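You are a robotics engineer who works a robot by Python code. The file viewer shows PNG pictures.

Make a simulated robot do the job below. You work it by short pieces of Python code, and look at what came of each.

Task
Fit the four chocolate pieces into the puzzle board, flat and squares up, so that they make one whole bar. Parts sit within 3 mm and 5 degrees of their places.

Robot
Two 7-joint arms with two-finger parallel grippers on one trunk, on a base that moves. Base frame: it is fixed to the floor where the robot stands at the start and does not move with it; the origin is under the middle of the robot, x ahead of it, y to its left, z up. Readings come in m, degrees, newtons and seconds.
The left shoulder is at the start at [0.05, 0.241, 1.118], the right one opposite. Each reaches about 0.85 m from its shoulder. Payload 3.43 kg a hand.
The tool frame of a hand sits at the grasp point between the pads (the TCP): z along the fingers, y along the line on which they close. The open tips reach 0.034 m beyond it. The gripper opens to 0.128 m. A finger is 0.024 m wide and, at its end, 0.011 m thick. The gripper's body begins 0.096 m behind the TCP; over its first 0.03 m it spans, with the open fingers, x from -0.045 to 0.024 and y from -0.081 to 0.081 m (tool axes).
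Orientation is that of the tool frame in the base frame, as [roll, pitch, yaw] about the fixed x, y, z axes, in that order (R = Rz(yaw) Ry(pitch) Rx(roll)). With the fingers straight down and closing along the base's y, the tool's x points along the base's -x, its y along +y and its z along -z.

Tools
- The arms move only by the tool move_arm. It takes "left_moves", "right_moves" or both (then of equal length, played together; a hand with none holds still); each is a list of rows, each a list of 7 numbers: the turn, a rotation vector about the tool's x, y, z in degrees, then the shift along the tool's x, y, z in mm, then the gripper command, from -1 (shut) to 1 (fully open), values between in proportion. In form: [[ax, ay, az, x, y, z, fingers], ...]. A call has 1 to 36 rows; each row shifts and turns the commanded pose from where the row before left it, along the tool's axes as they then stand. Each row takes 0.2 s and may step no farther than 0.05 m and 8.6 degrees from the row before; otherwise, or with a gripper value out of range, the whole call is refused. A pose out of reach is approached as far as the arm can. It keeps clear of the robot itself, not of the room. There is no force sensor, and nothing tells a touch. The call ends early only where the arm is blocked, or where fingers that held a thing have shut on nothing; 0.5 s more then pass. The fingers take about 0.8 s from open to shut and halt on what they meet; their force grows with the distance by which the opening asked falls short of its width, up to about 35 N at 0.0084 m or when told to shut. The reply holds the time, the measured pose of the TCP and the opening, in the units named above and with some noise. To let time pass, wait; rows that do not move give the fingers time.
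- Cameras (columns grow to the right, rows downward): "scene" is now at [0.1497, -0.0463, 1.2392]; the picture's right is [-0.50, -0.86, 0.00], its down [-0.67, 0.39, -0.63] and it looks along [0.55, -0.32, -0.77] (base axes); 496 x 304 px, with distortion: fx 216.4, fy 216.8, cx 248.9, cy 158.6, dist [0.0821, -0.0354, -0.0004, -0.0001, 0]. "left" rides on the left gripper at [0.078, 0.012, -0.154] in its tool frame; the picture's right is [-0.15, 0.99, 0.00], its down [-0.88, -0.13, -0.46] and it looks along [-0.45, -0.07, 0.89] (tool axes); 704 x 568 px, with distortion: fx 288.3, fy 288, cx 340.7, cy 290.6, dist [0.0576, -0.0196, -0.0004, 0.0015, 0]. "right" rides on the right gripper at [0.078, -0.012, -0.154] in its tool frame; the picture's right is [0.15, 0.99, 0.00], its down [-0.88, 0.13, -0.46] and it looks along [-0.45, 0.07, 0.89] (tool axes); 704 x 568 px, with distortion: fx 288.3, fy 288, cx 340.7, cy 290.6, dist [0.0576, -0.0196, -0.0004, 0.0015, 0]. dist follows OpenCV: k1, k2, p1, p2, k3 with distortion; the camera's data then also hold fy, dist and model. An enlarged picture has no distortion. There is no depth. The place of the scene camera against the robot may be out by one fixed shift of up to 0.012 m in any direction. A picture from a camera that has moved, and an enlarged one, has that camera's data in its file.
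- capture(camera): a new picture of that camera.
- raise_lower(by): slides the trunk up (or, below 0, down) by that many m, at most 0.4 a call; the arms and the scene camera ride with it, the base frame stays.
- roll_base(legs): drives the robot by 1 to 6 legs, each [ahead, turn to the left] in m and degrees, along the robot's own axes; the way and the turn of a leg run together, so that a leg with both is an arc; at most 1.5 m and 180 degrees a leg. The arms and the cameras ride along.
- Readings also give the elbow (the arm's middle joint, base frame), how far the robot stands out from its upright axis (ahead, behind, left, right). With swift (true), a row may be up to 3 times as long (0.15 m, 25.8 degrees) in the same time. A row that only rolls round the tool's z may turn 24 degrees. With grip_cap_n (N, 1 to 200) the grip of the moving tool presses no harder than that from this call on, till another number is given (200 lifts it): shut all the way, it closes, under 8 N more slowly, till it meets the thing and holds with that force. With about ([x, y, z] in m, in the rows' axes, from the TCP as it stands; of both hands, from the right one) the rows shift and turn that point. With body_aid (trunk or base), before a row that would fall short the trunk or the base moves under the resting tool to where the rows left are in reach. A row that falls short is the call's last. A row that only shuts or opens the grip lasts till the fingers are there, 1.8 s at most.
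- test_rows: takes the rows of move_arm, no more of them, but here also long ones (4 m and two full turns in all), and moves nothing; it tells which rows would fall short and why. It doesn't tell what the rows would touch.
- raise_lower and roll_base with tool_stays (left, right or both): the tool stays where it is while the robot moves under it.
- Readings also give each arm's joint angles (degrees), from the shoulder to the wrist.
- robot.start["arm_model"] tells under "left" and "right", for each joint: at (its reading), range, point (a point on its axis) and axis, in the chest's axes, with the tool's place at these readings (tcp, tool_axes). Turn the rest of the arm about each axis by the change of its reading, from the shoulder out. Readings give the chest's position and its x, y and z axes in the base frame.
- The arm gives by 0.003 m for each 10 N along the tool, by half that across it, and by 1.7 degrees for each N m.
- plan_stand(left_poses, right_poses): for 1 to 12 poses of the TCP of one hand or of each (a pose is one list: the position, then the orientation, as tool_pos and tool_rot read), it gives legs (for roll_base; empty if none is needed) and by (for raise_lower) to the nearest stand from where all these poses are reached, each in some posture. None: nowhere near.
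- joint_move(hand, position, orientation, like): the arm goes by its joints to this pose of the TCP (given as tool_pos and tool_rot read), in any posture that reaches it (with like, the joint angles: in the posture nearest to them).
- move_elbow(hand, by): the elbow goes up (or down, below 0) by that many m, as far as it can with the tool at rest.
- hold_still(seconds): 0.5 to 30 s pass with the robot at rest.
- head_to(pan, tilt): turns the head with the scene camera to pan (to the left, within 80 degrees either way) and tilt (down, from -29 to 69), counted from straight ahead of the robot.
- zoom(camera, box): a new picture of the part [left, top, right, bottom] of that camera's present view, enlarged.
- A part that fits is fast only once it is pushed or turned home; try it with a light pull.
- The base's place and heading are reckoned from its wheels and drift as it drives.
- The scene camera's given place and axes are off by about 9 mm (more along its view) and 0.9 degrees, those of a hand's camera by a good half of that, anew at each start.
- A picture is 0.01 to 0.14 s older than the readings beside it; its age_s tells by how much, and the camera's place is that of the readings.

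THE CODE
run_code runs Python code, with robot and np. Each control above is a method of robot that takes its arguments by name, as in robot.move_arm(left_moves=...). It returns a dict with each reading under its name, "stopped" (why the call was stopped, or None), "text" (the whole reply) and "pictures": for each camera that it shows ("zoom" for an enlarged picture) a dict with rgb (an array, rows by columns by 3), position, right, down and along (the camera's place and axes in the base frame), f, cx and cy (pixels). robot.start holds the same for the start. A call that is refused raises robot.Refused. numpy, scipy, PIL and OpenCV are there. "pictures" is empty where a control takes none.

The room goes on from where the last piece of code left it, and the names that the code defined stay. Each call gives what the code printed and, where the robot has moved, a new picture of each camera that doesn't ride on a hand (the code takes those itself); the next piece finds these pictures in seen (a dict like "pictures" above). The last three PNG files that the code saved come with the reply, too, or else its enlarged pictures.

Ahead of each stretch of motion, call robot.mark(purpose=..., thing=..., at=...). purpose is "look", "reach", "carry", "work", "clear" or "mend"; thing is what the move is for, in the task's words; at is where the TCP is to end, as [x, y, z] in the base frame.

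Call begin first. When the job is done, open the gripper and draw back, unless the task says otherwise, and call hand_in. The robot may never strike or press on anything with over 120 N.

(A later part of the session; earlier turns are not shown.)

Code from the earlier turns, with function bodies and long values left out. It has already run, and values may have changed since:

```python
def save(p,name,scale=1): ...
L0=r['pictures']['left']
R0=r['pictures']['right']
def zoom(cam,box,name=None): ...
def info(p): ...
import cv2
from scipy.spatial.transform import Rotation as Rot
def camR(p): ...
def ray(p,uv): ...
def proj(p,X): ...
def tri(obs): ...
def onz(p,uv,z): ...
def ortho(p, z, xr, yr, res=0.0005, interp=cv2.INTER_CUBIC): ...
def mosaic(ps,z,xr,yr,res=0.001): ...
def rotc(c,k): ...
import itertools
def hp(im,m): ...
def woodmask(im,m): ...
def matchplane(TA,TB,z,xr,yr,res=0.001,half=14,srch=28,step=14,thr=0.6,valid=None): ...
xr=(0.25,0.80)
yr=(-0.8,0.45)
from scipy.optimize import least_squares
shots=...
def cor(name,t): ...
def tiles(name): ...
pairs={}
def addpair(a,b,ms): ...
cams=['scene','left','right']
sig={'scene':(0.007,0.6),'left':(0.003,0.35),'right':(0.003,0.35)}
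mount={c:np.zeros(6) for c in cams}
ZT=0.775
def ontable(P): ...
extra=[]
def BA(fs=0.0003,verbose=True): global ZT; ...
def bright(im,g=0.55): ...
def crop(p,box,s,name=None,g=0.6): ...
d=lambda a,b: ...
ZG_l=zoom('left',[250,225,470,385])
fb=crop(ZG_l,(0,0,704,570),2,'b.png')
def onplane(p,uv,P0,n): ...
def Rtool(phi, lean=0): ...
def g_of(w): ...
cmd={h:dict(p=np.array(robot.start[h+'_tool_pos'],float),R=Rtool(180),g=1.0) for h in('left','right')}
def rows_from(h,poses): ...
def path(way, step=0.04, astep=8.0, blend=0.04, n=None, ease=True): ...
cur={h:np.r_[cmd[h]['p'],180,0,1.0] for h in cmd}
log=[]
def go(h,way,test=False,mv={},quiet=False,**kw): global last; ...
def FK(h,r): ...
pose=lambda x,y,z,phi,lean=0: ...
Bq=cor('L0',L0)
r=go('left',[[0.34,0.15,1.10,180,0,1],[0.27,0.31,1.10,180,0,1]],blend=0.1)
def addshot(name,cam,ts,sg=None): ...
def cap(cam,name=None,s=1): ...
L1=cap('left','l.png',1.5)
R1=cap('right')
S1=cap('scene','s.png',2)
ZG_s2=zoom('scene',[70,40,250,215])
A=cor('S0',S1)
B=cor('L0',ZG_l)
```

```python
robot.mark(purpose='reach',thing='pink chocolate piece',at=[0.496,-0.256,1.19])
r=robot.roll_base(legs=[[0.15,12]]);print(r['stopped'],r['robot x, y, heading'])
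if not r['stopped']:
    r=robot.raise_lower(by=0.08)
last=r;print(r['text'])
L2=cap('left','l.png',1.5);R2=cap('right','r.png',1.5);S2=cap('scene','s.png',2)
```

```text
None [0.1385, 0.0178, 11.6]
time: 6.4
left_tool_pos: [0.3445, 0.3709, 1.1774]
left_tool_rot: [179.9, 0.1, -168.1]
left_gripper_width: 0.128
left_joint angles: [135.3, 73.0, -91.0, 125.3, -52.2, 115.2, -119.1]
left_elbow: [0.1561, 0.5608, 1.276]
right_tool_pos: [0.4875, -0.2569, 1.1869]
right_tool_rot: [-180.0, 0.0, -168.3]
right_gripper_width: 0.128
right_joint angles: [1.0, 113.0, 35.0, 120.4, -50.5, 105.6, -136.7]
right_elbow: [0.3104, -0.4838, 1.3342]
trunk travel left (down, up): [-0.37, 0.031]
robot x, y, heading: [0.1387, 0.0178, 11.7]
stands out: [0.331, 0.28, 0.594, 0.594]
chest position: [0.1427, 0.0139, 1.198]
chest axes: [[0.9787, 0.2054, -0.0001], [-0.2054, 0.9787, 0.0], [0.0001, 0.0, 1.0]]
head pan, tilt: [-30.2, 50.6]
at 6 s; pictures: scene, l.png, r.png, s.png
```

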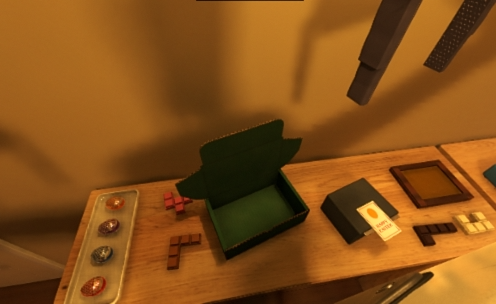

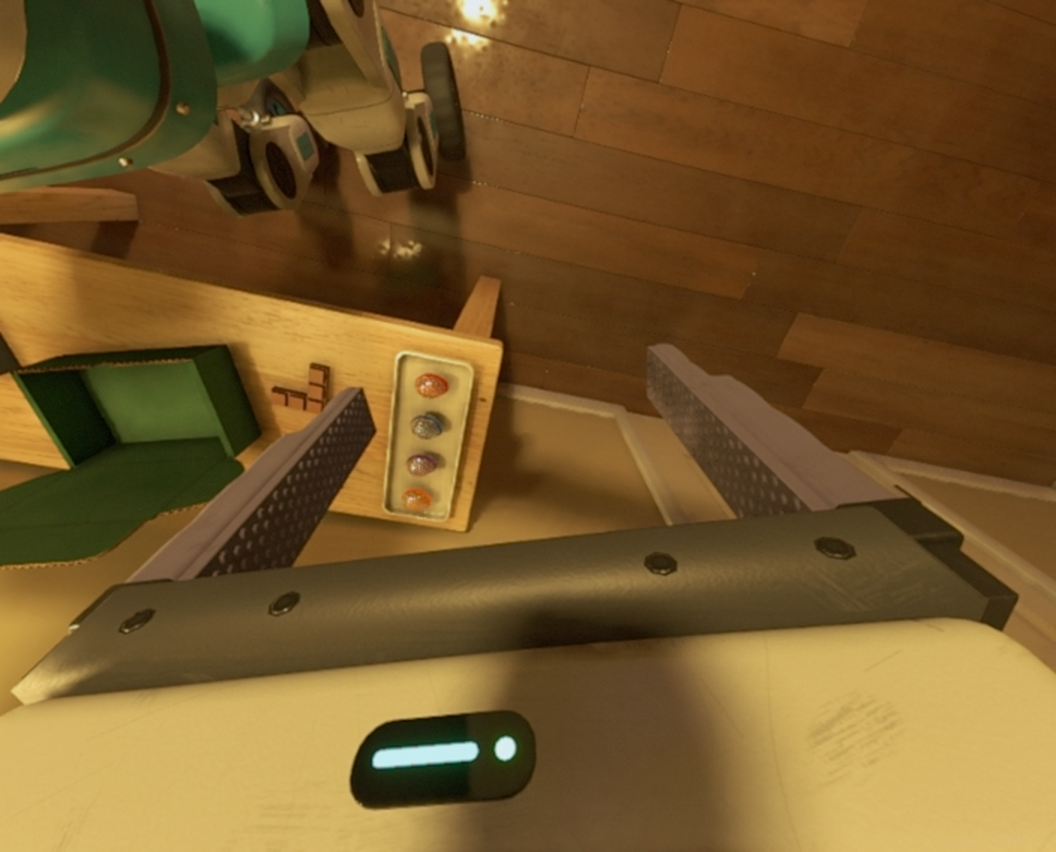

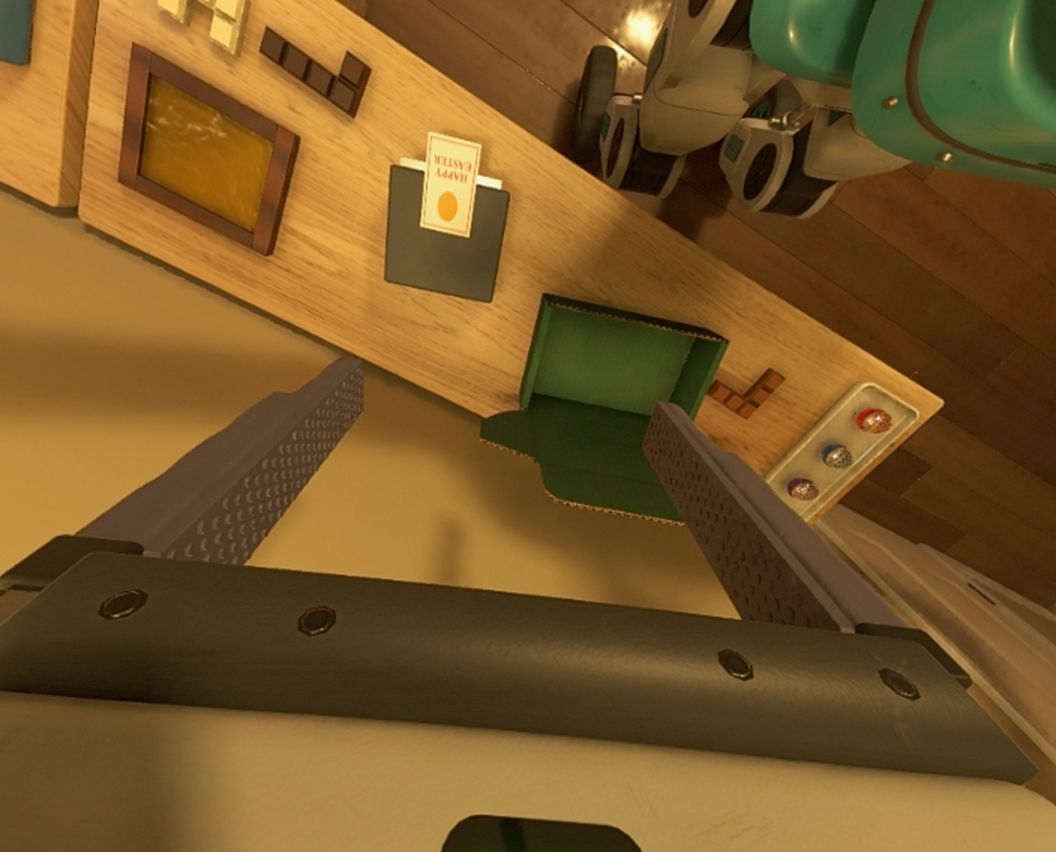

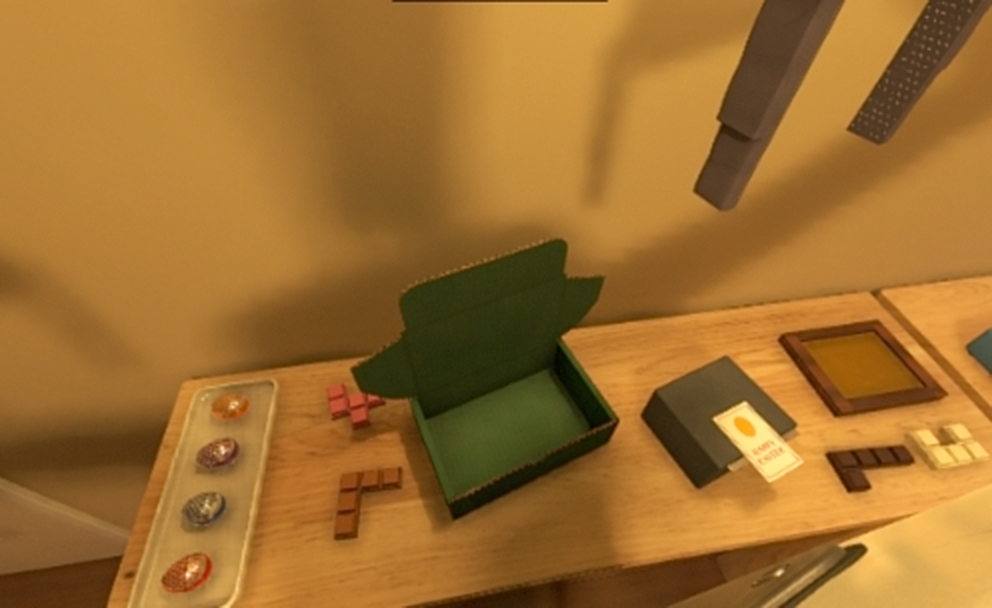

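```python
for n in shots: shots[n]['old']=True
drift=np.zeros(3)
def BA(fs=0.0003,verbose=True,show=None):
    global ZT,drift
    names=list(shots)
    def unpack(x):
        m={c:x[1+6*i:7+6*i] for i,c in enumerate(cams)};ps={}
        mR={c:Rot.from_rotvec(m[c][3:]).as_matrix() for c in cams}
        E=x[19:-3].reshape(-1,6);ER=Rot.from_rotvec(E[:,3:]).as_matrix();D=Rot.from_rotvec([0,0,x[-1]]).as_matrix()
        for i,n in enumerate(names):
            s=shots[n];R=ER[i]@s['R0'];p=s['p0']+E[i,:3]+R@m[s['cam']][:3];R=R@mR[s['cam']]
            if s.get('old'):p=D@p+[x[-3],x[-2],0];R=D@R
            ps[n]=(p,R)
        return m,ps
    def errs(x):
        m,ps=unpack(x);o={}
        for (a,b),(da,db) in pairs.items():
            def hit(n,d):
                p,R=ps[n];d=d@R.T;return p+d*((x[0]-p[2])/d[:,2])[:,None]
            k=(shots[a]['p0'][2]+shots[b]['p0'][2]-2*0.765)/(ps[a][0][2]+ps[b][0][2]-2*x[0])
            o[(a,b)]=(hit(a,da)-hit(b,db))[:,:2]*k
        return o,m,ps
    def res(x):
        r=[];o,m,ps=errs(x)
        for e in o.values():
            n=np.linalg.norm(e,axis=1)/fs+1e-9
            r.append((e/fs*(np.sqrt(np.log1p(n*n))/n)[:,None]).ravel()*min(1,np.sqrt(100/len(e))))
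        for i,c in enumerate(cams):
            r+= [x[1+6*i:4+6*i]/sig[c][0],x[4+6*i:7+6*i]/np.radians(sig[c][1])]
        for i,n in enumerate(names):
            sg=shots[n].get('sig',np.array([0.0006]*3+[np.radians(0.1)]*3))
            r.append(x[19+6*i:25+6*i]/sg)
        r.append(x[-3:]/0.05)
        for f in extra:r.append(f(m,ps,x[0]))
        return np.concatenate(r)
    x0=np.r_[ZT,np.concatenate([mount[c] for c in cams]),np.concatenate([shots[n].get('e',np.zeros(6)) for n in names]),drift]
    sol=least_squares(res,x0,x_scale=0.001,max_nfev=40);x=sol.x
    m,ps=unpack(x);ZT=x[0];mount.update(m);drift=x[-3:]
    for i,n in enumerate(names): shots[n]['p'],shots[n]['R']=ps[n];shots[n]['e']=x[19+6*i:25+6*i]
    sd=np.sqrt(np.diag(np.linalg.inv(sol.jac.T@sol.jac)))
    if verbose:
        print('ZT',ZT,sd[0],'drift',drift)
        for i,c in enumerate(cams):print(c,m[c][:3]*1000,np.degrees(m[c][3:]),'sd',sd[1+6*i:4+6*i]*1000)
        for n in (show or names):print(n,shots[n]['e'][:3]*1000,np.degrees(shots[n]['e'][3:]))
        print([(k,len(e),round(float(np.median(np.linalg.norm(e,axis=1)))*1000,2)) for k,e in errs(x)[0].items() if show is None or k[1] in show])
addshot('S2','scene',[zoom('scene',b) for b in ([70,170,240,300],[200,200,370,304],[280,130,470,250])])
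addshot('L2','left',[zoom('left',b) for b in ([0,160,200,385],[150,190,350,360])])
addshot('R2','right',[zoom('right',b) for b in ([40,0,260,190],[200,50,450,280],[400,150,630,350])])
for a,b in(('S0','S2'),('S0','L2'),('S0','R2'),('S2','L2'),('S2','R2'),('L2','R2'),('R0','R2'),('L1','L2')):
    addpair(a,b,matchplane(tiles(a),tiles(b),ZT,xr,yr,half=12,srch=16,step=14,thr=0.7,valid=ontable))
BA(0.004,False);BA()
G_s=zoom('scene',[165,110,320,215]);G_l=zoom('left',[0,260,190,385])
fa=crop(G_s,(0,0,496,305),3,'a.png');fb=crop(G_l,(0,0,704,570),2,'b.png')
```

```text
ZT 0.7636109141338385 0.0022214215034278 drift [-0.0016  0.0001 -0.0004]
scene [ 2.5573 -0.3609  7.2333] [-0.3835 -0.0736 -0.702 ] sd [2.0797 2.0817 2.0751]
left [ 1.2043  2.1312 -3.7942] [-0.273  -0.2445 -0.2029] sd [2.0937 2.0841 2.0589]
right [-0.2469 -2.2178  2.3405] [0.3252 0.1732 0.0778] sd [2.0959 2.0872 2.061 ]
S0 [0.3357 0.0972 0.237 ] [ 0.0065  0.0577 -0.0259]
L0 [-0.0098 -0.2085  1.3662] [-0.0287  0.0727 -0.0036]
R0 [ 0.1183  0.7536 -0.2019] [-0.0001  0.0324 -0.0204]
L1 [-0.4419 -0.643  -0.2243] [ 0.0402 -0.1192 -0.0304]
S2 [-0.4174 -0.2599 -0.3824] [ 0.0019 -0.0769  0.0561]
L2 [ 0.3874  1.3761 -1.4777] [-0.0552  0.0447  0.0595]
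R2 [ 0.0302 -1.1155  0.1665] [ 0.0155 -0.0201  0.0323]
[(('S0', 'L0'), 339, 0.21), (('S0', 'R0'), 344, 0.19), (('L0', 'R0'), 191, 0.17), (('S0', 'L1'), 244, 0.17), (('L0', 'L1'), 110, 0.26), (('R0', 'L1'), 153, 0.16), (('S0', 'S2'), 341, 0.48), (('S0', 'L2'), 198, 0.57), (('S0', 'R2'), 317, 0.29), (('S2', 'L2'), 128, 0.22), (('S2', 'R2'), 269, 0.32), (('L2', 'R2'), 113, 0.42), (('R0', 'R2'), 269, 0.4), (('L1', 'L2'), 119, 0.64)]
at 6 s; pictures: a.png, b.png
```

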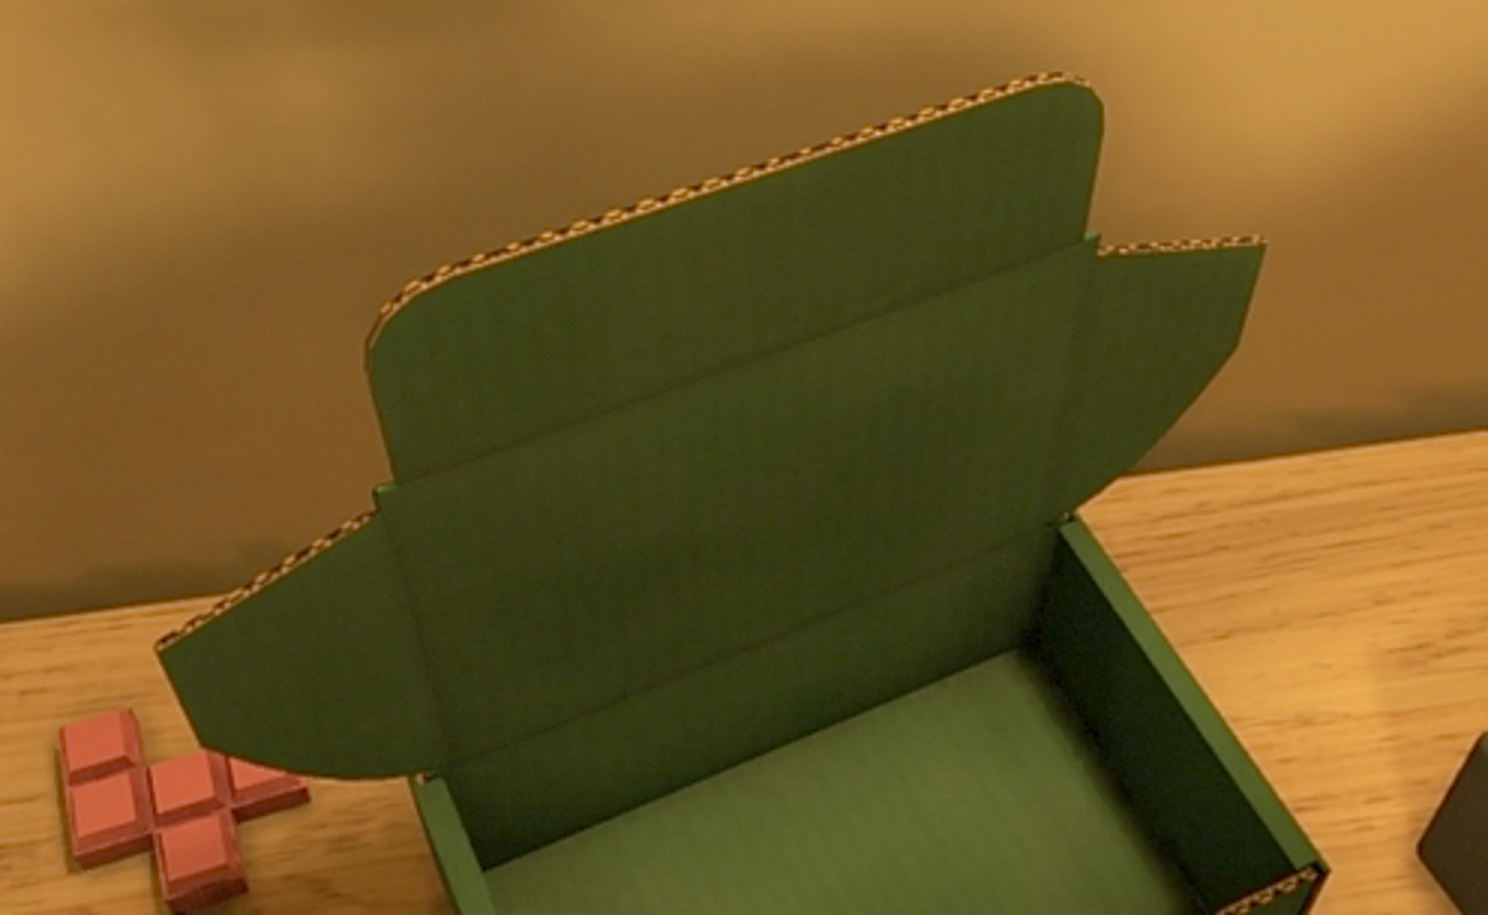

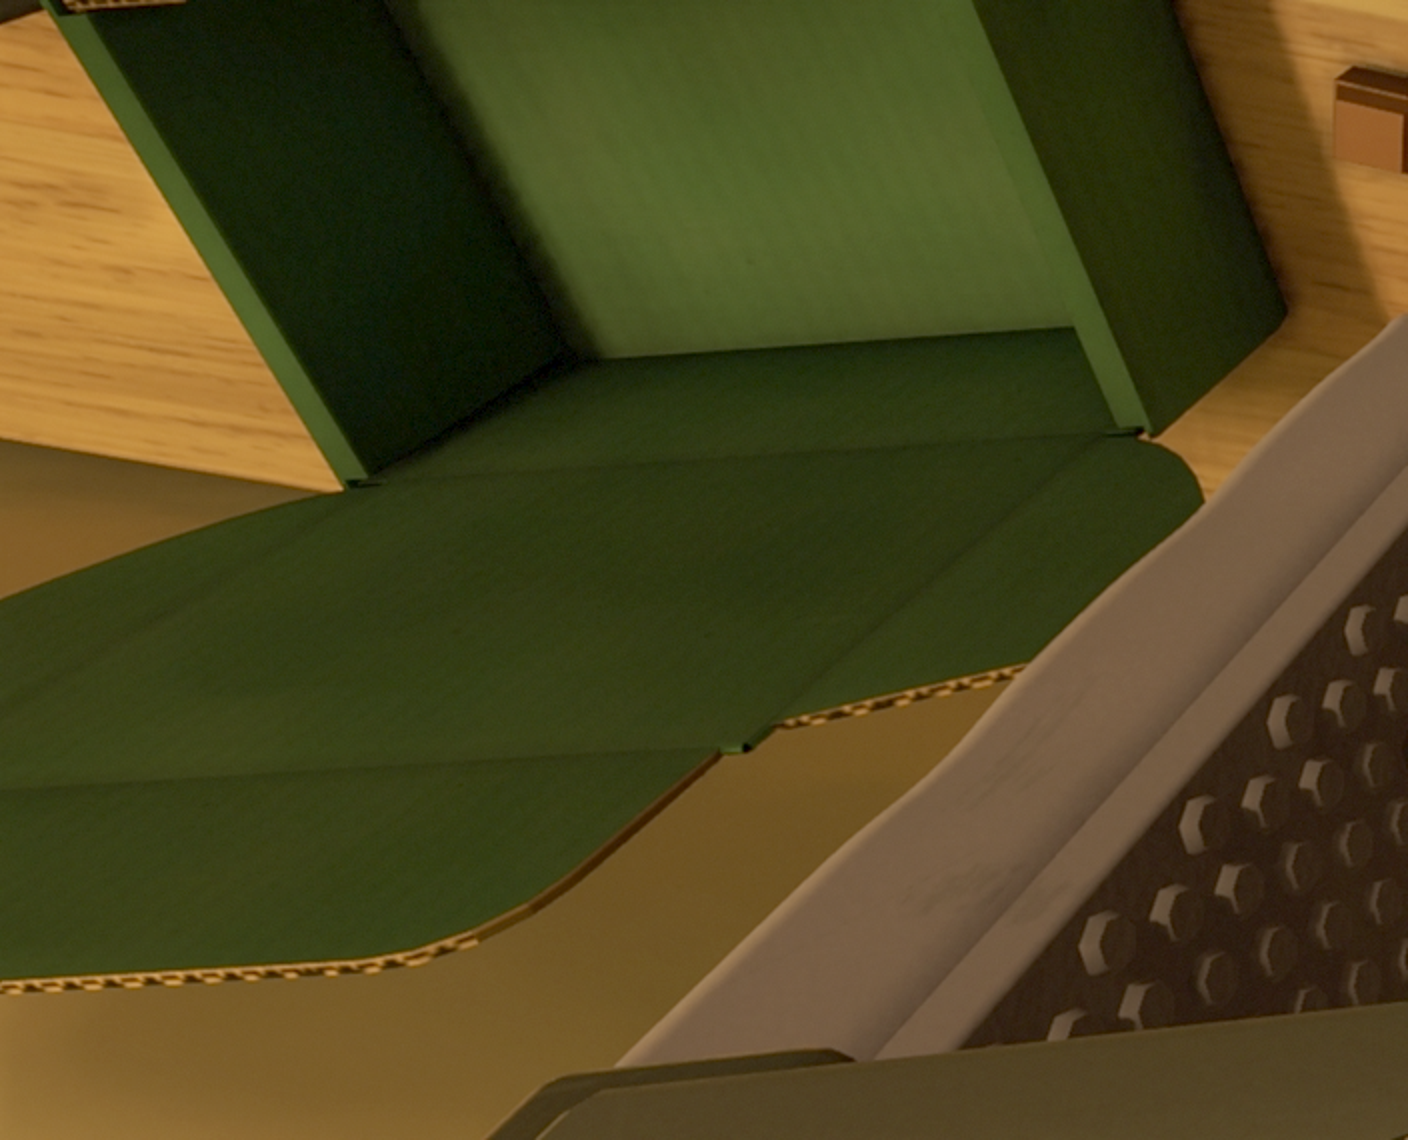

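```python
A=cor('S2',G_s);B=cor('L2',G_l);C=cor('S0',ZG_s2)
lid={}
for k,o in {'lid top L':[(A,fa(375,490)),(B,fb(748,749)),(C,(161,115))],'tuck side':[(A,fa(367,352)),(B,fb(530,908))],'tuck top':[(A,fa(440,272)),(B,fb(365,968))],'flap top':[(A,fa(158,648)),(C,(119.5,155))],'flap low':[(A,fa(200,745)),(C,(141,182))],'tuck R':[(A,fa(1055,75)),(C,(288,17))],'flapR top':[(A,fa(1265,240)),(C,(355,64))]}.items():
    lid[k],e=tri(o);print(k,lid[k],np.array(e)*1000)
print('wall/floor',[onz(cor('L2',L2),(u/1.5,v/1.5),0) for u,v in((500,383),(620,406))],[onz(cor('L1',L1),(u/1.5,v/1.5),0) for u,v in((580,409),(650,408))])
print('table back',[onz(A,fa(*uv),ZT) for uv in((0,622),(1487,430))],onz(cor('R2',R2),(80/1.5,222/1.5),ZT))
print('F',[onz(A,fa(*uv),ZT+0.016) for uv in((98,740),(103,808),(183,782),(194,853))])
for h in cmd:
    cur[h][:3]=last[h+'_tool_pos'];cur[h][3]=191.85;cmd[h].update(p=cur[h][:3].copy(),R=Rtool(191.85))
gF=g_of(0.040)
go('right',[[0.55,0.0,1.15,184,4,0.2],[0.62,0.125,1.10,184,8,gF],[0.645,0.125,0.98,184,8,gF],[0.66,0.114,0.80,184,8,gF]],test=True,blend=0.08)
```

```text
lid top L [0.5845 0.007  0.9624] [0.4542 0.3108 0.1639]
tuck side [0.5841 0.0009 1.0103] [1.1338 1.1338]
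tuck top [ 0.5866 -0.0176  1.0257] [0.5519 0.5519]
flap top [0.5742 0.0636 0.9363] [0.178 0.178]
flap low [0.5746 0.0638 0.8911] [0.9483 0.9483]
tuck R [ 0.605  -0.1629  1.0255] [1.2704 1.2704]
flapR top [ 0.6215 -0.2463  0.9321] [0.444 0.444]
wall/floor [array([0.7646, 0.3569, 0.    ]), array([0.821, 0.761, 0.   ])] [array([0.7746, 0.4459, 0.    ]), array([0.8028, 0.6627, 0.    ])]
table back [array([0.7254, 0.1452, 0.7636]), array([ 0.6476, -0.3871,  0.7636])] [ 0.5981 -0.7457  0.7636]
F [array([0.6578, 0.1135, 0.7796]), array([0.6328, 0.114 , 0.7796]), array([0.6345, 0.0894, 0.7796]), array([0.6089, 0.0888, 0.7796])]
20 right hand would fall short: row 8, 9, 10, 11, 12, 17, 18, 19, 20 (row 8: joint 2 at its end (1 is at the shoulder); short by 0.032 m and 1.0 degrees; another posture of the arm reaches the last pose; with body_aid the robot looks for a place from which the rows are in reach)
at 6 s; pictures: scene
```

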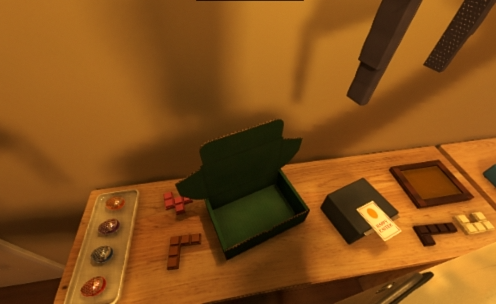

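```python
AM=robot.start['arm_model']['right'];rng=np.array(AM['range'])
def fk(q,r=None):
    r=dict(r or last);r['right_joint angles']=q;return FK('right',r)
def ikstep(q,p,R,it=12):
    q=np.array(q,float)
    def err(q):
        P,T=fk(q);return np.r_[(P[-1]-p),0.3*(Rot.from_matrix(T)*R.inv()).as_rotvec()]
    for _ in range(it):
        e=err(q)
        if np.linalg.norm(e)<1e-4:break
        J=np.array([(err(q+np.eye(7)[i]*0.1)-e)/np.radians(0.1) for i in range(7)]).T
        dq=-np.degrees(J.T@np.linalg.solve(J@J.T+1e-4*np.eye(6),e));q=np.clip(q+dq,rng[:,0],rng[:,1])
    return q,np.linalg.norm(err(q))
def simulate(way,**kw):
    q=np.array(last['right_joint angles'])
    for p,R,g in path([cur['right']]+way,**kw):
        q,e=ikstep(q,p,R);print(p,np.round(q),round(e*1000,1),fk(q)[0][3])
simulate([[0.55,0.0,1.15,184,4,0.2],[0.62,0.125,1.10,184,8,gF],[0.645,0.125,0.98,184,8,gF],[0.66,0.114,0.80,184,8,gF]],blend=0.08)
for way in ([[0.48,0.0,1.03,184,4,0.2],[0.52,0.135,0.97,184,8,gF],[0.645,0.135,0.90,184,8,gF],[0.66,0.114,0.803,184,8,gF]],
            [[0.48,-0.15,1.0,184,4,0.2],[0.52,0.135,0.93,184,8,gF],[0.645,0.135,0.88,184,8,gF],[0.66,0.114,0.803,184,8,gF]]):
    go('right',way,test=True,blend=0.08)
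```

```text
[ 0.4912 -0.2418  1.1847] [  -1.  116.   36.  121.  -49.  102. -135.] 0.0 [ 0.316  -0.4751  1.3449]
[ 0.4985 -0.2116  1.1804] [  -5.  122.   38.  121.  -47.   96. -133.] 0.0 [ 0.3253 -0.4557  1.3711]
[ 0.5077 -0.1738  1.175 ] [ -10.  129.   40.  120.  -45.   89. -129.] 0.0 [ 0.3397 -0.4273  1.399 ]
[ 0.5169 -0.136   1.1695] [ -15.  137.   43.  118.  -43.   83. -126.] 0.0 [ 0.3557 -0.3953  1.421 ]
[ 0.5261 -0.0983  1.1641] [ -19.  144.   45.  116.  -42.   79. -123.] 0.0 [ 0.3718 -0.3608  1.4373]
[ 0.5355 -0.0606  1.1585] [ -26.  147.   51.  112.  -43.   77. -117.] 6.6 [ 0.3985 -0.3379  1.4343]
[ 0.5468 -0.0237  1.1513] [ -36.  147.   61.  108.  -49.   80. -110.] 24.1 [ 0.4357 -0.3285  1.4103]
[0.5604 0.012  1.1422] [ -47.  147.   71.  103.  -57.   84. -104.] 49.6 [ 0.4699 -0.3201  1.3782]
[0.5763 0.0461 1.1312] [-56. 147.  80.  98. -64.  88. -99.] 86.1 [ 0.4951 -0.3142  1.3448]
[0.5941 0.0783 1.1176] [-64. 147.  85.  93. -71.  91. -98.] 129.2 [ 0.5109 -0.3107  1.3163]
[0.6116 0.1056 1.0959] [-66. 147.  85.  90. -75.  89. -97.] 169.2 [ 0.5153 -0.3098  1.3064]
[0.6262 0.1222 1.0638] [-66. 147.  80.  89. -77.  84. -97.] 195.3 [ 0.5158 -0.3098  1.3051]
[0.6353 0.1249 1.0259] [-66. 147.  76.  89. -78.  79. -97.] 206.0 [ 0.5164 -0.31    1.3036]
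[0.6418 0.1242 0.9872] [-66. 147.  71.  89. -80.  73. -97.] 216.3 [ 0.5168 -0.3103  1.3021]
[0.6469 0.1227 0.9483] [-66. 147.  67.  90. -81.  68. -96.] 230.1 [ 0.5172 -0.3107  1.3006]
[0.6509 0.1207 0.9093] [-66. 147.  63.  90. -83.  63. -95.] 247.5 [ 0.5176 -0.3111  1.2993]
[0.6541 0.1183 0.8703] [-66. 147.  59.  90. -85.  58. -93.] 268.8 [ 0.5178 -0.3117  1.298 ]
[0.6571 0.1161 0.8351] [-66. 147.  55.  90. -87.  53. -92.] 291.5 [ 0.518  -0.3122  1.297 ]
[0.659  0.1147 0.8117] [-66. 147.  53.  90. -89.  51. -90.] 308.3 [ 0.5181 -0.3125  1.2963]
[0.66  0.114 0.8  ] [-66. 147.  52.  90. -90.  49. -90.] 317.1 [ 0.5182 -0.3127  1.296 ]
19 right hand would fall short: row 9, 10, 11, 12, 13, 15, 16, 18 (row 9: joint 1, 2 at its end (1 is at the shoulder); short by 0.038 m and 1.0 degrees; another posture of the arm reaches the last pose; with body_aid the robot looks for a place from which the rows are in reach)
20 right hand would fall short: row 10, 11, 12, 13, 14, 15, 16, 17, 18, 19 (row 10: joint 1, 2 at its end (1 is at the shoulder); short by 0.016 m and 0.0 degrees; another posture of the arm reaches the last pose; with body_aid the robot looks for a place from which the rows are in reach)
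at 6 s; pictures: scene
```

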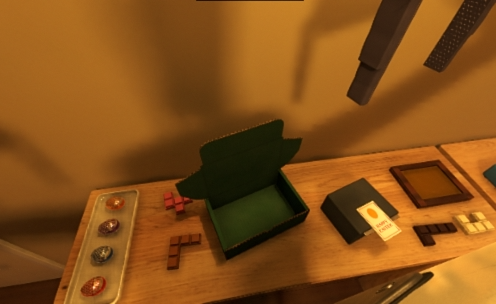

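```python
def ik(p,R,like,wl=0.002):
    like=np.array(like,float)
    def f(q):
        P,T=fk(q);return np.r_[(P[-1]-p),0.3*(Rot.from_matrix(T)*R.inv()).as_rotvec(),wl*np.radians(q-like)]
    s=least_squares(f,np.clip(like,rng[:,0]+1,rng[:,1]-1),bounds=(rng[:,0],rng[:,1]));return s.x,np.linalg.norm(s.fun[:6])
q0=np.array(last['right_joint angles'])
def walld(P): return (0.704+0.146*P[...,1]-P[...,0])*0.9895
for tgt in ([0.66,0.114,0.803,184,8],[0.645,0.135,0.90,184,8],[0.52,0.08,0.803,172,5],[0.515,-0.665,0.815,82,8]):
    for j3 in(-50,-75,-100,-120):
        q,e=ik(np.array(tgt[:3]),Rtool(*tgt[3:]),[90,20,j3,70,-60,80,-100]);print(tgt,np.round(q),round(e*1000,1),fk(q)[0][3])
for tgt,like in (([0.50,0.0,1.10,184,4],[110,10,-80,80,-60,90,-100]),([0.50,0.1,1.05,184,8],[110,10,-90,80,-60,90,-100]),([0.45,-0.2,1.1,186,4],[110,40,-80,110,-60,90,-100])):
    q,e=ik(np.array(tgt[:3]),Rtool(*tgt[3:]),like);print(tgt,np.round(q),e)
    for t in np.linspace(0,1,11):
        P,T=fk(q0+(q-q0)*t);print('  ',P[-1],'wrist',P[5],'elbow',P[3],'z',T[:,2],round(walld(P).min(),3))
```

```text
[0.66, 0.114, 0.803, 184, 8] [  75.    6.  -98.   68. -109.   73. -106.] 0.0 [ 0.5364 -0.1645  1.1136]
[0.66, 0.114, 0.803, 184, 8] [  80.    5. -107.   68. -101.   68. -105.] 0.0 [ 0.5415 -0.1574  1.1402]
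[0.66, 0.114, 0.803, 184, 8] [  86.    3. -116.   68.  -92.   62. -104.] 0.0 [ 0.5432 -0.1464  1.1663]
[0.66, 0.114, 0.803, 184, 8] [  90.    1. -123.   68.  -85.   57. -104.] 0.0 [ 0.542  -0.1353  1.1856]
[0.645, 0.135, 0.9, 184, 8] [  84.    6.  -94.   74. -102.   83. -102.] 0.0 [ 0.5455 -0.1589  1.1647]
[0.645, 0.135, 0.9, 184, 8] [  90.    5. -102.   74.  -95.   77. -101.] 0.0 [ 0.5465 -0.1546  1.1934]
[0.645, 0.135, 0.9, 184, 8] [  96.    3. -111.   74.  -87.   70. -101.] 0.0 [ 0.544  -0.1467  1.2218]
[0.645, 0.135, 0.9, 184, 8] [ 100.    1. -117.   74.  -80.   66. -102.] 0.0 [ 0.5396 -0.1379  1.2429]
[0.52, 0.08, 0.803, 172, 5] [  70.   15.  -97.  100. -117.   83.  -71.] 0.0 [ 0.5324 -0.2116  1.0898]
[0.52, 0.08, 0.803, 172, 5] [  77.   13. -105.  100. -111.   76.  -68.] 0.0 [ 0.5427 -0.2023  1.1237]
[0.52, 0.08, 0.803, 172, 5] [  84.   11. -113.  100. -106.   69.  -66.] 0.0 [ 0.5484 -0.1885  1.1584]
[0.52, 0.08, 0.803, 172, 5] [  90.    8. -120.  100. -101.   63.  -64.] 0.0 [ 0.5493 -0.1745  1.1856]
[0.515, -0.665, 0.815, 82, 8] [ 54.  97. -92.  69. -79.  55. -99.] 0.0 [ 0.2909 -0.5183  1.2072]
[0.515, -0.665, 0.815, 82, 8] [  65.   97. -102.   69.  -82.   57.  -99.] 0.0 [ 0.287  -0.519   1.2019]
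[0.515, -0.665, 0.815, 82, 8] [  76.   97. -110.   69.  -84.   58.  -99.] 0.0 [ 0.2831 -0.5196  1.1963]
[0.515, -0.665, 0.815, 82, 8] [  85.   98. -117.   69.  -86.   59.  -98.] 0.0 [ 0.28   -0.52    1.1914]
[0.5, 0.0, 1.1, 184, 4] [114.  31. -87. 118. -69.  94. -84.] 1.984479988599014e-05
   [ 0.4886 -0.2583  1.1872] wrist [ 0.4888 -0.2588  1.4232] elbow [ 0.3126 -0.4838  1.3299] z [-0.0006  0.0017 -1.    ] 0.176
   [ 0.495  -0.2694  1.1711] wrist [ 0.4937 -0.3042  1.4046] elbow [ 0.3019 -0.5033  1.2865] z [ 0.0053  0.1469 -0.9891] 0.164
   [ 0.5035 -0.264   1.1525] wrist [ 0.5036 -0.3312  1.3787] elbow [ 0.3066 -0.5123  1.2417] z [-0.0003  0.2841 -0.9588] 0.15
   [ 0.5135 -0.2422  1.136 ] wrist [ 0.5191 -0.3362  1.3524] elbow [ 0.3261 -0.5106  1.2016] z [-0.0234  0.3978 -0.9172] 0.134
   [ 0.5225 -0.2067  1.1249] wrist [ 0.5376 -0.3189  1.3321] elbow [ 0.3576 -0.4986  1.1719] z [-0.0641  0.4747 -0.8778] 0.119
   [ 0.5271 -0.1622  1.1201] wrist [ 0.554  -0.2817  1.3219] elbow [ 0.3967 -0.4775  1.1567] z [-0.1142  0.5057 -0.8551] 0.108
   [ 0.525  -0.1146  1.1195] wrist [ 0.5623 -0.2296  1.3222] elbow [ 0.4379 -0.449   1.1585] z [-0.1581  0.487  -0.859 ] 0.107
   [ 0.5167 -0.0698  1.1194] wrist [ 0.5582 -0.1691  1.3295] elbow [ 0.4754 -0.4148  1.1774] z [-0.1759  0.42   -0.8903] 0.12
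   [ 0.5058 -0.0334  1.1163] wrist [ 0.541  -0.1069  1.3378] elbow [ 0.5038 -0.3772  1.2116] z [-0.1491  0.3108 -0.9387] 0.131
   [ 0.4981 -0.0093  1.109 ] wrist [ 0.5138 -0.0493  1.341 ] elbow [ 0.5188 -0.338   1.2574] z [-0.0666  0.1687 -0.9834] 0.134
   [0.5 0.  1.1] wrist [ 0.4836 -0.0013  1.3354] elbow [ 0.5176 -0.2989  1.3099] z [ 0.0696  0.0049 -0.9976] 0.141
[0.5, 0.1, 1.05, 184, 8] [114.  11. -97. 108. -76.  83. -78.] 2.0223958726095043e-05
   [ 0.4886 -0.2583  1.1872] wrist [ 0.4888 -0.2588  1.4232] elbow [ 0.3126 -0.4838  1.3299] z [-0.0006  0.0017 -1.    ] 0.176
   [ 0.503  -0.2676  1.1669] wrist [ 0.5011 -0.3135  1.3984] elbow [ 0.3048 -0.5056  1.2763] z [ 0.0077  0.194  -0.981 ] 0.155
   [ 0.5198 -0.2559  1.1436] wrist [ 0.5197 -0.3428  1.3631] elbow [ 0.3156 -0.5125  1.2219] z [ 0.0002  0.3678 -0.9299] 0.133
   [ 0.5371 -0.2223  1.1239] wrist [ 0.5451 -0.3413  1.3276] elbow [ 0.3437 -0.5042  1.175 ] z [-0.034   0.5037 -0.8632] 0.108
   [ 0.5501 -0.1701  1.1121] wrist [ 0.5724 -0.3088  1.3018] elbow [ 0.3848 -0.4817  1.1427] z [-0.0944  0.5873 -0.8039] 0.086
   [ 0.5534 -0.1063  1.1084] wrist [ 0.5929 -0.2505  1.291 ] elbow [ 0.4323 -0.447   1.1299] z [-0.1675  0.6106 -0.774 ] 0.074
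   [ 0.5441 -0.0397  1.1082] wrist [ 0.598  -0.1751  1.2939] elbow [ 0.4786 -0.403   1.1384] z [-0.2287  0.5731 -0.7869] 0.08
   [0.5244 0.0203 1.1049] wrist [ 0.5829 -0.0933  1.3033] elbow [ 0.5162 -0.3528  1.167 ] z [-0.2479  0.4809 -0.841 ] 0.106
   [0.5027 0.0662 1.0928] wrist [ 0.5496 -0.0156  1.3092] elbow [ 0.5389 -0.2996  1.2113] z [-0.1985  0.3457 -0.9171] 0.117
   [0.4908 0.0931 1.072 ] wrist [0.5067 0.0498 1.3035] elbow [ 0.5426 -0.2462  1.2651] z [-0.0672  0.1831 -0.9808] 0.124
   [0.5  0.1  1.05] wrist [0.4673 0.0976 1.2837] elbow [ 0.526  -0.1949  1.321 ] z [ 0.1388  0.0097 -0.9903] 0.148
[0.45, -0.2, 1.1, 186, 4] [ 114.   76.  -77.  142.  -61.  105. -103.] 1.9435846110973893e-05
   [ 0.4886 -0.2583  1.1872] wrist [ 0.4888 -0.2588  1.4232] elbow [ 0.3126 -0.4838  1.3299] z [-0.0006  0.0017 -1.    ] 0.176
   [ 0.4814 -0.2729  1.1762] wrist [ 0.4798 -0.2828  1.412 ] elbow [ 0.2953 -0.4968  1.3092] z [ 0.0067  0.0417 -0.9991] 0.181
   [ 0.475  -0.2791  1.1629] wrist [ 0.4729 -0.2999  1.398 ] elbow [ 0.2856 -0.5065  1.2856] z [ 0.0088  0.0878 -0.9961] 0.185
   [ 0.4701 -0.2775  1.149 ] wrist [ 0.4685 -0.3089  1.3829] elbow [ 0.2838 -0.5129  1.2617] z [ 0.0069  0.133  -0.9911] 0.188
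   [ 0.4666 -0.2691  1.136 ] wrist [ 0.4661 -0.3094  1.3685] elbow [ 0.2895 -0.5158  1.2398] z [ 0.0019  0.1704 -0.9854] 0.191
   [ 0.4639 -0.2561  1.125 ] wrist [ 0.4648 -0.302   1.3565] elbow [ 0.3014 -0.5156  1.2223] z [-0.0041  0.194  -0.981 ] 0.193
   [ 0.4613 -0.2407  1.1165] wrist [ 0.4633 -0.2878  1.3477] elbow [ 0.3179 -0.5126  1.2109] z [-0.0082  0.1991 -0.98  ] 0.197
   [ 0.4585 -0.2253  1.1101] wrist [ 0.46   -0.2686  1.3421] elbow [ 0.3369 -0.5072  1.2069] z [-0.0064  0.183  -0.9831] 0.203
   [ 0.4554 -0.2122  1.1056] wrist [ 0.4541 -0.2465  1.339 ] elbow [ 0.3562 -0.5001  1.2107] z [ 0.0055  0.1447 -0.9895] 0.212
   [ 0.4524 -0.2033  1.1022] wrist [ 0.4452 -0.2235  1.3372] elbow [ 0.3733 -0.4919  1.2224] z [ 0.0305  0.0854 -0.9959] 0.22
   [ 0.45 -0.2   1.1 ] wrist [ 0.4337 -0.2018  1.3354] elbow [ 0.386  -0.4833  1.241 ] z [ 0.0694  0.0073 -0.9976] 0.222
at 6 s; pictures: none, as the robot has not moved
```

```python
tgt=[0.47,0.08,1.05,184,4]
q,e=ik(np.array(tgt[:3]),Rtool(*tgt[3:]),[110,15,-97,115,-76,85,-72]);print(q,e)
print(min(walld(fk(q0+(q-q0)*t)[0]).min() for t in np.linspace(0,1,21)))
robot.mark(purpose='reach',thing='pink chocolate piece',at=tgt[:3])
r=robot.joint_move(hand='right',position=tgt[:3],orientation=pose(*tgt)[3:],like=[float(v) for v in q]);last=r;print(r['text'])
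cur['right']=np.r_[tgt,1.0];cmd['right'].update(p=np.array(tgt[:3]),R=Rtool(*tgt[3:]))
L3=cap('left','l.png',1.5);R3=cap('right','r.png',1.5);S3=cap('scene','s.png',2)
```

```text
[111.4841  14.5477 -93.1453 112.9371 -73.7592  85.254  -75.0001] 2.161059352847794e-06
0.08650034755986356
time: 10.4
left_tool_pos: [0.3457, 0.3704, 1.1798]
left_tool_rot: [179.9, 0.1, -168.1]
left_gripper_width: 0.128
left_joint angles: [135.3, 73.0, -90.9, 125.2, -52.2, 115.2, -119.1]
left_elbow: [0.1603, 0.5584, 1.2783]
right_tool_pos: [0.47, 0.0793, 1.0499]
right_tool_rot: [179.9, 4.1, -175.8]
right_gripper_width: 0.128
right_joint angles: [109.7, 14.9, -91.7, 113.3, -75.1, 86.6, -74.6]
right_elbow: [0.5339, -0.2119, 1.3035]
trunk travel left (down, up): [-0.37, 0.031]
robot x, y, heading: [0.1387, 0.0178, 11.7]
stands out: [0.398, 0.28, 0.594, 0.353]
chest position: [0.1425, 0.014, 1.1984]
chest axes: [[0.9787, 0.2054, 0.0], [-0.2054, 0.9787, -0.0001], [-0.0001, 0.0001, 1.0]]
head pan, tilt: [-30.2, 50.6]
at 10 s; pictures: scene, l.png, r.png, s.png
```

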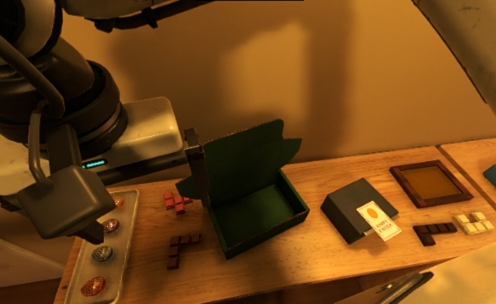

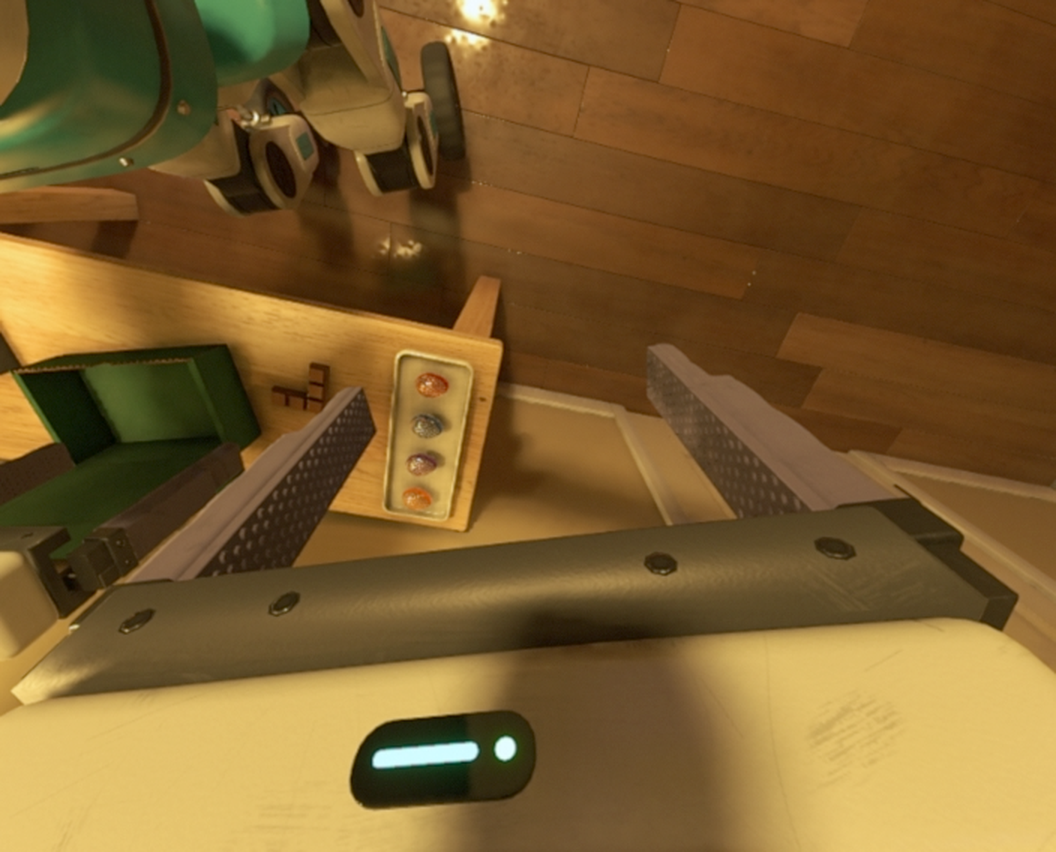

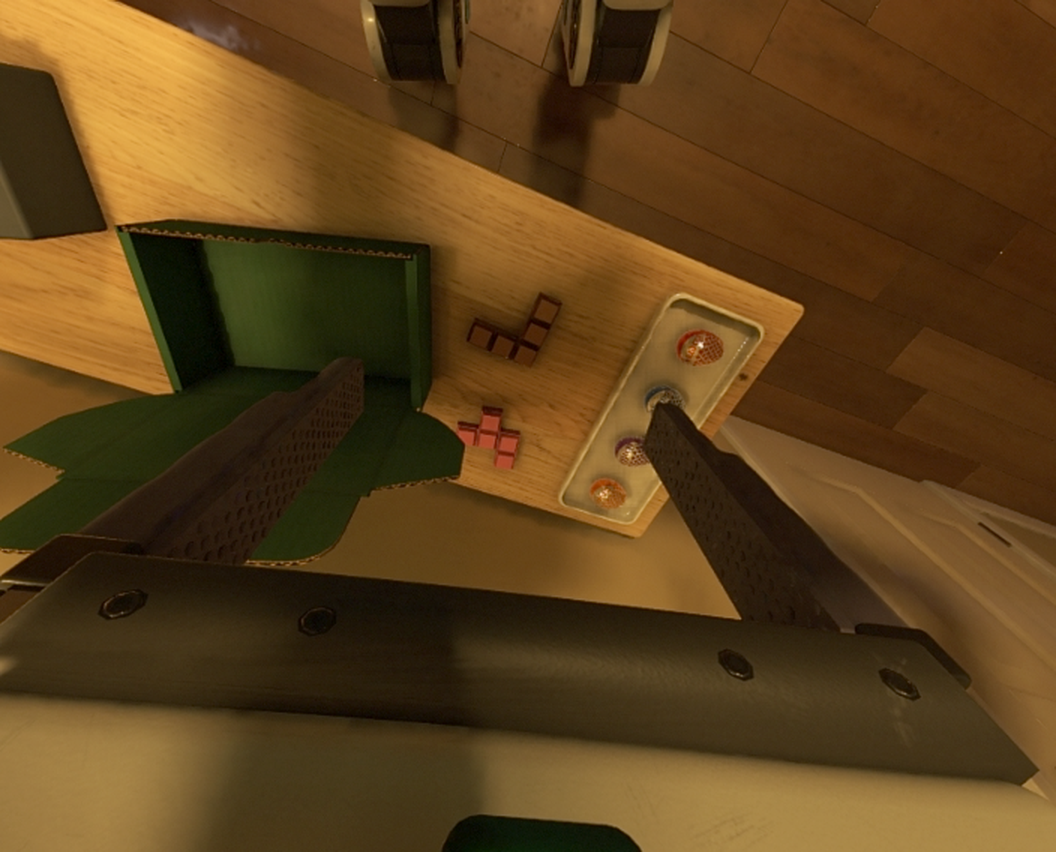

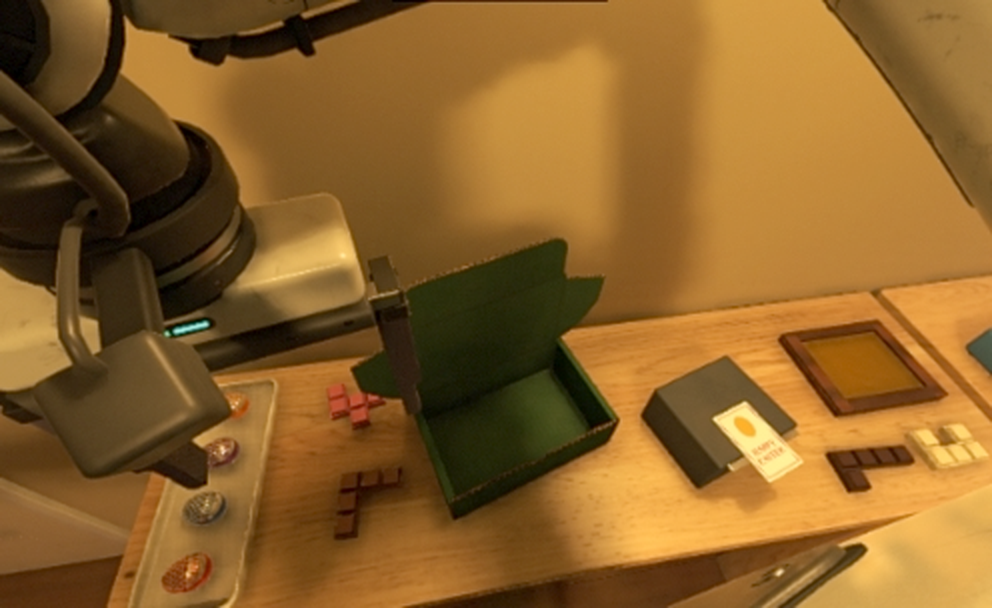

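```python
addshot('R3','right',[zoom('right',b) for b in ([0,0,300,240],[200,100,500,360],[280,180,420,320])])
addshot('S3','scene',[zoom('scene',b) for b in ([70,170,240,300],[200,200,370,304],[280,130,470,250])])
def woodmask(im,m):
    b=cv2.GaussianBlur(im,(0,0),1.5).astype(float)
    r,g,bl=b[...,0],b[...,1],b[...,2]
    return (r>60)&(g/r.clip(1)>0.42)&(g/r.clip(1)<0.80)&(bl/r.clip(1)<0.33)&m
for a,b in(('S0','R3'),('S2','R3'),('R2','R3'),('S3','R3'),('S2','S3')):
    addpair(a,b,matchplane(tiles(a),tiles(b),ZT,xr,yr,half=12,srch=8,step=14,thr=0.7,valid=ontable))
BA(0.001,False);BA(show=['R3','S3'])
Rm=Rot.from_euler('xyz',last['right_tool_rot'],degrees=True);pm=np.array(last['right_tool_pos'])
A=cor('S3',S3);im=cv2.resize(bright(S3['rgb']),None,fx=3,fy=3,interpolation=cv2.INTER_CUBIC)
def drawbox(im,p,lo,hi,Rm,pm,s,col):
    c=np.array(list(itertools.product(*zip(lo,hi))))
    for i,j in itertools.combinations(range(8),2):
        if (c[i]!=c[j]).sum()==1:
            uv=(proj(p,pm+Rm.apply(np.linspace(c[i],c[j],8)))+.5)*s
            cv2.polylines(im,[uv.astype(np.int32)],False,col,1)
drawbox(im,A,(-0.024,-0.07,-0.135),(0.024,0.07,-0.096),Rm,pm,3,(0,255,255))
drawbox(im,A,(0.06,-0.035,-0.18),(0.105,0.012,-0.15),Rm,pm,3,(255,0,255))
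drawbox(im,A,(-0.012,-0.075,0.0),(0.012,-0.064,0.034),Rm,pm,3,(0,255,0))
drawbox(im,A,(-0.012,0.075,0.0),(0.012,0.064,0.034),Rm,pm,3,(0,255,0))
save(im,'a.png')
save(bright(mosaic(tiles('R3'),ZT+0.016,(0.43,0.73),(-0.05,0.25),0.0003)[0],0.7),'m.png')
go('right',[[0.53,0.135,0.97,183,6,gF],[0.64,0.13,0.90,183,6,gF],[0.66,0.114,0.803,183,6,gF]],test=True,blend=0.08);
```

```text
ZT 0.7626432190329665 0.0021540590595797164 drift [-0.0019  0.0005 -0.0016]
scene [2.4453 1.0582 7.4498] [-0.3444 -0.0625 -0.7062] sd [2.0025 2.0011 2.0437]
left [ 1.79    1.0989 -3.0708] [-0.2932 -0.2766 -0.2156] sd [2.0041 1.9848 2.0326]
right [ 0.5848 -1.4448  2.221 ] [0.5091 0.2149 0.132 ] sd [1.9827 1.988  2.0057]
R3 [0.2665 0.6428 1.3404] [ 0.1992  0.2555 -0.0252]
S3 [-0.3833 -0.815  -0.3593] [ 0.0575 -0.046   0.0466]
[(('S0', 'R3'), 261, 0.41), (('S2', 'R3'), 265, 0.46), (('R2', 'R3'), 203, 0.29), (('S3', 'R3'), 255, 0.42), (('S2', 'S3'), 440, 0.34)]
11 every row is in reach
at 10 s; pictures: scene, a.png, m.png
```

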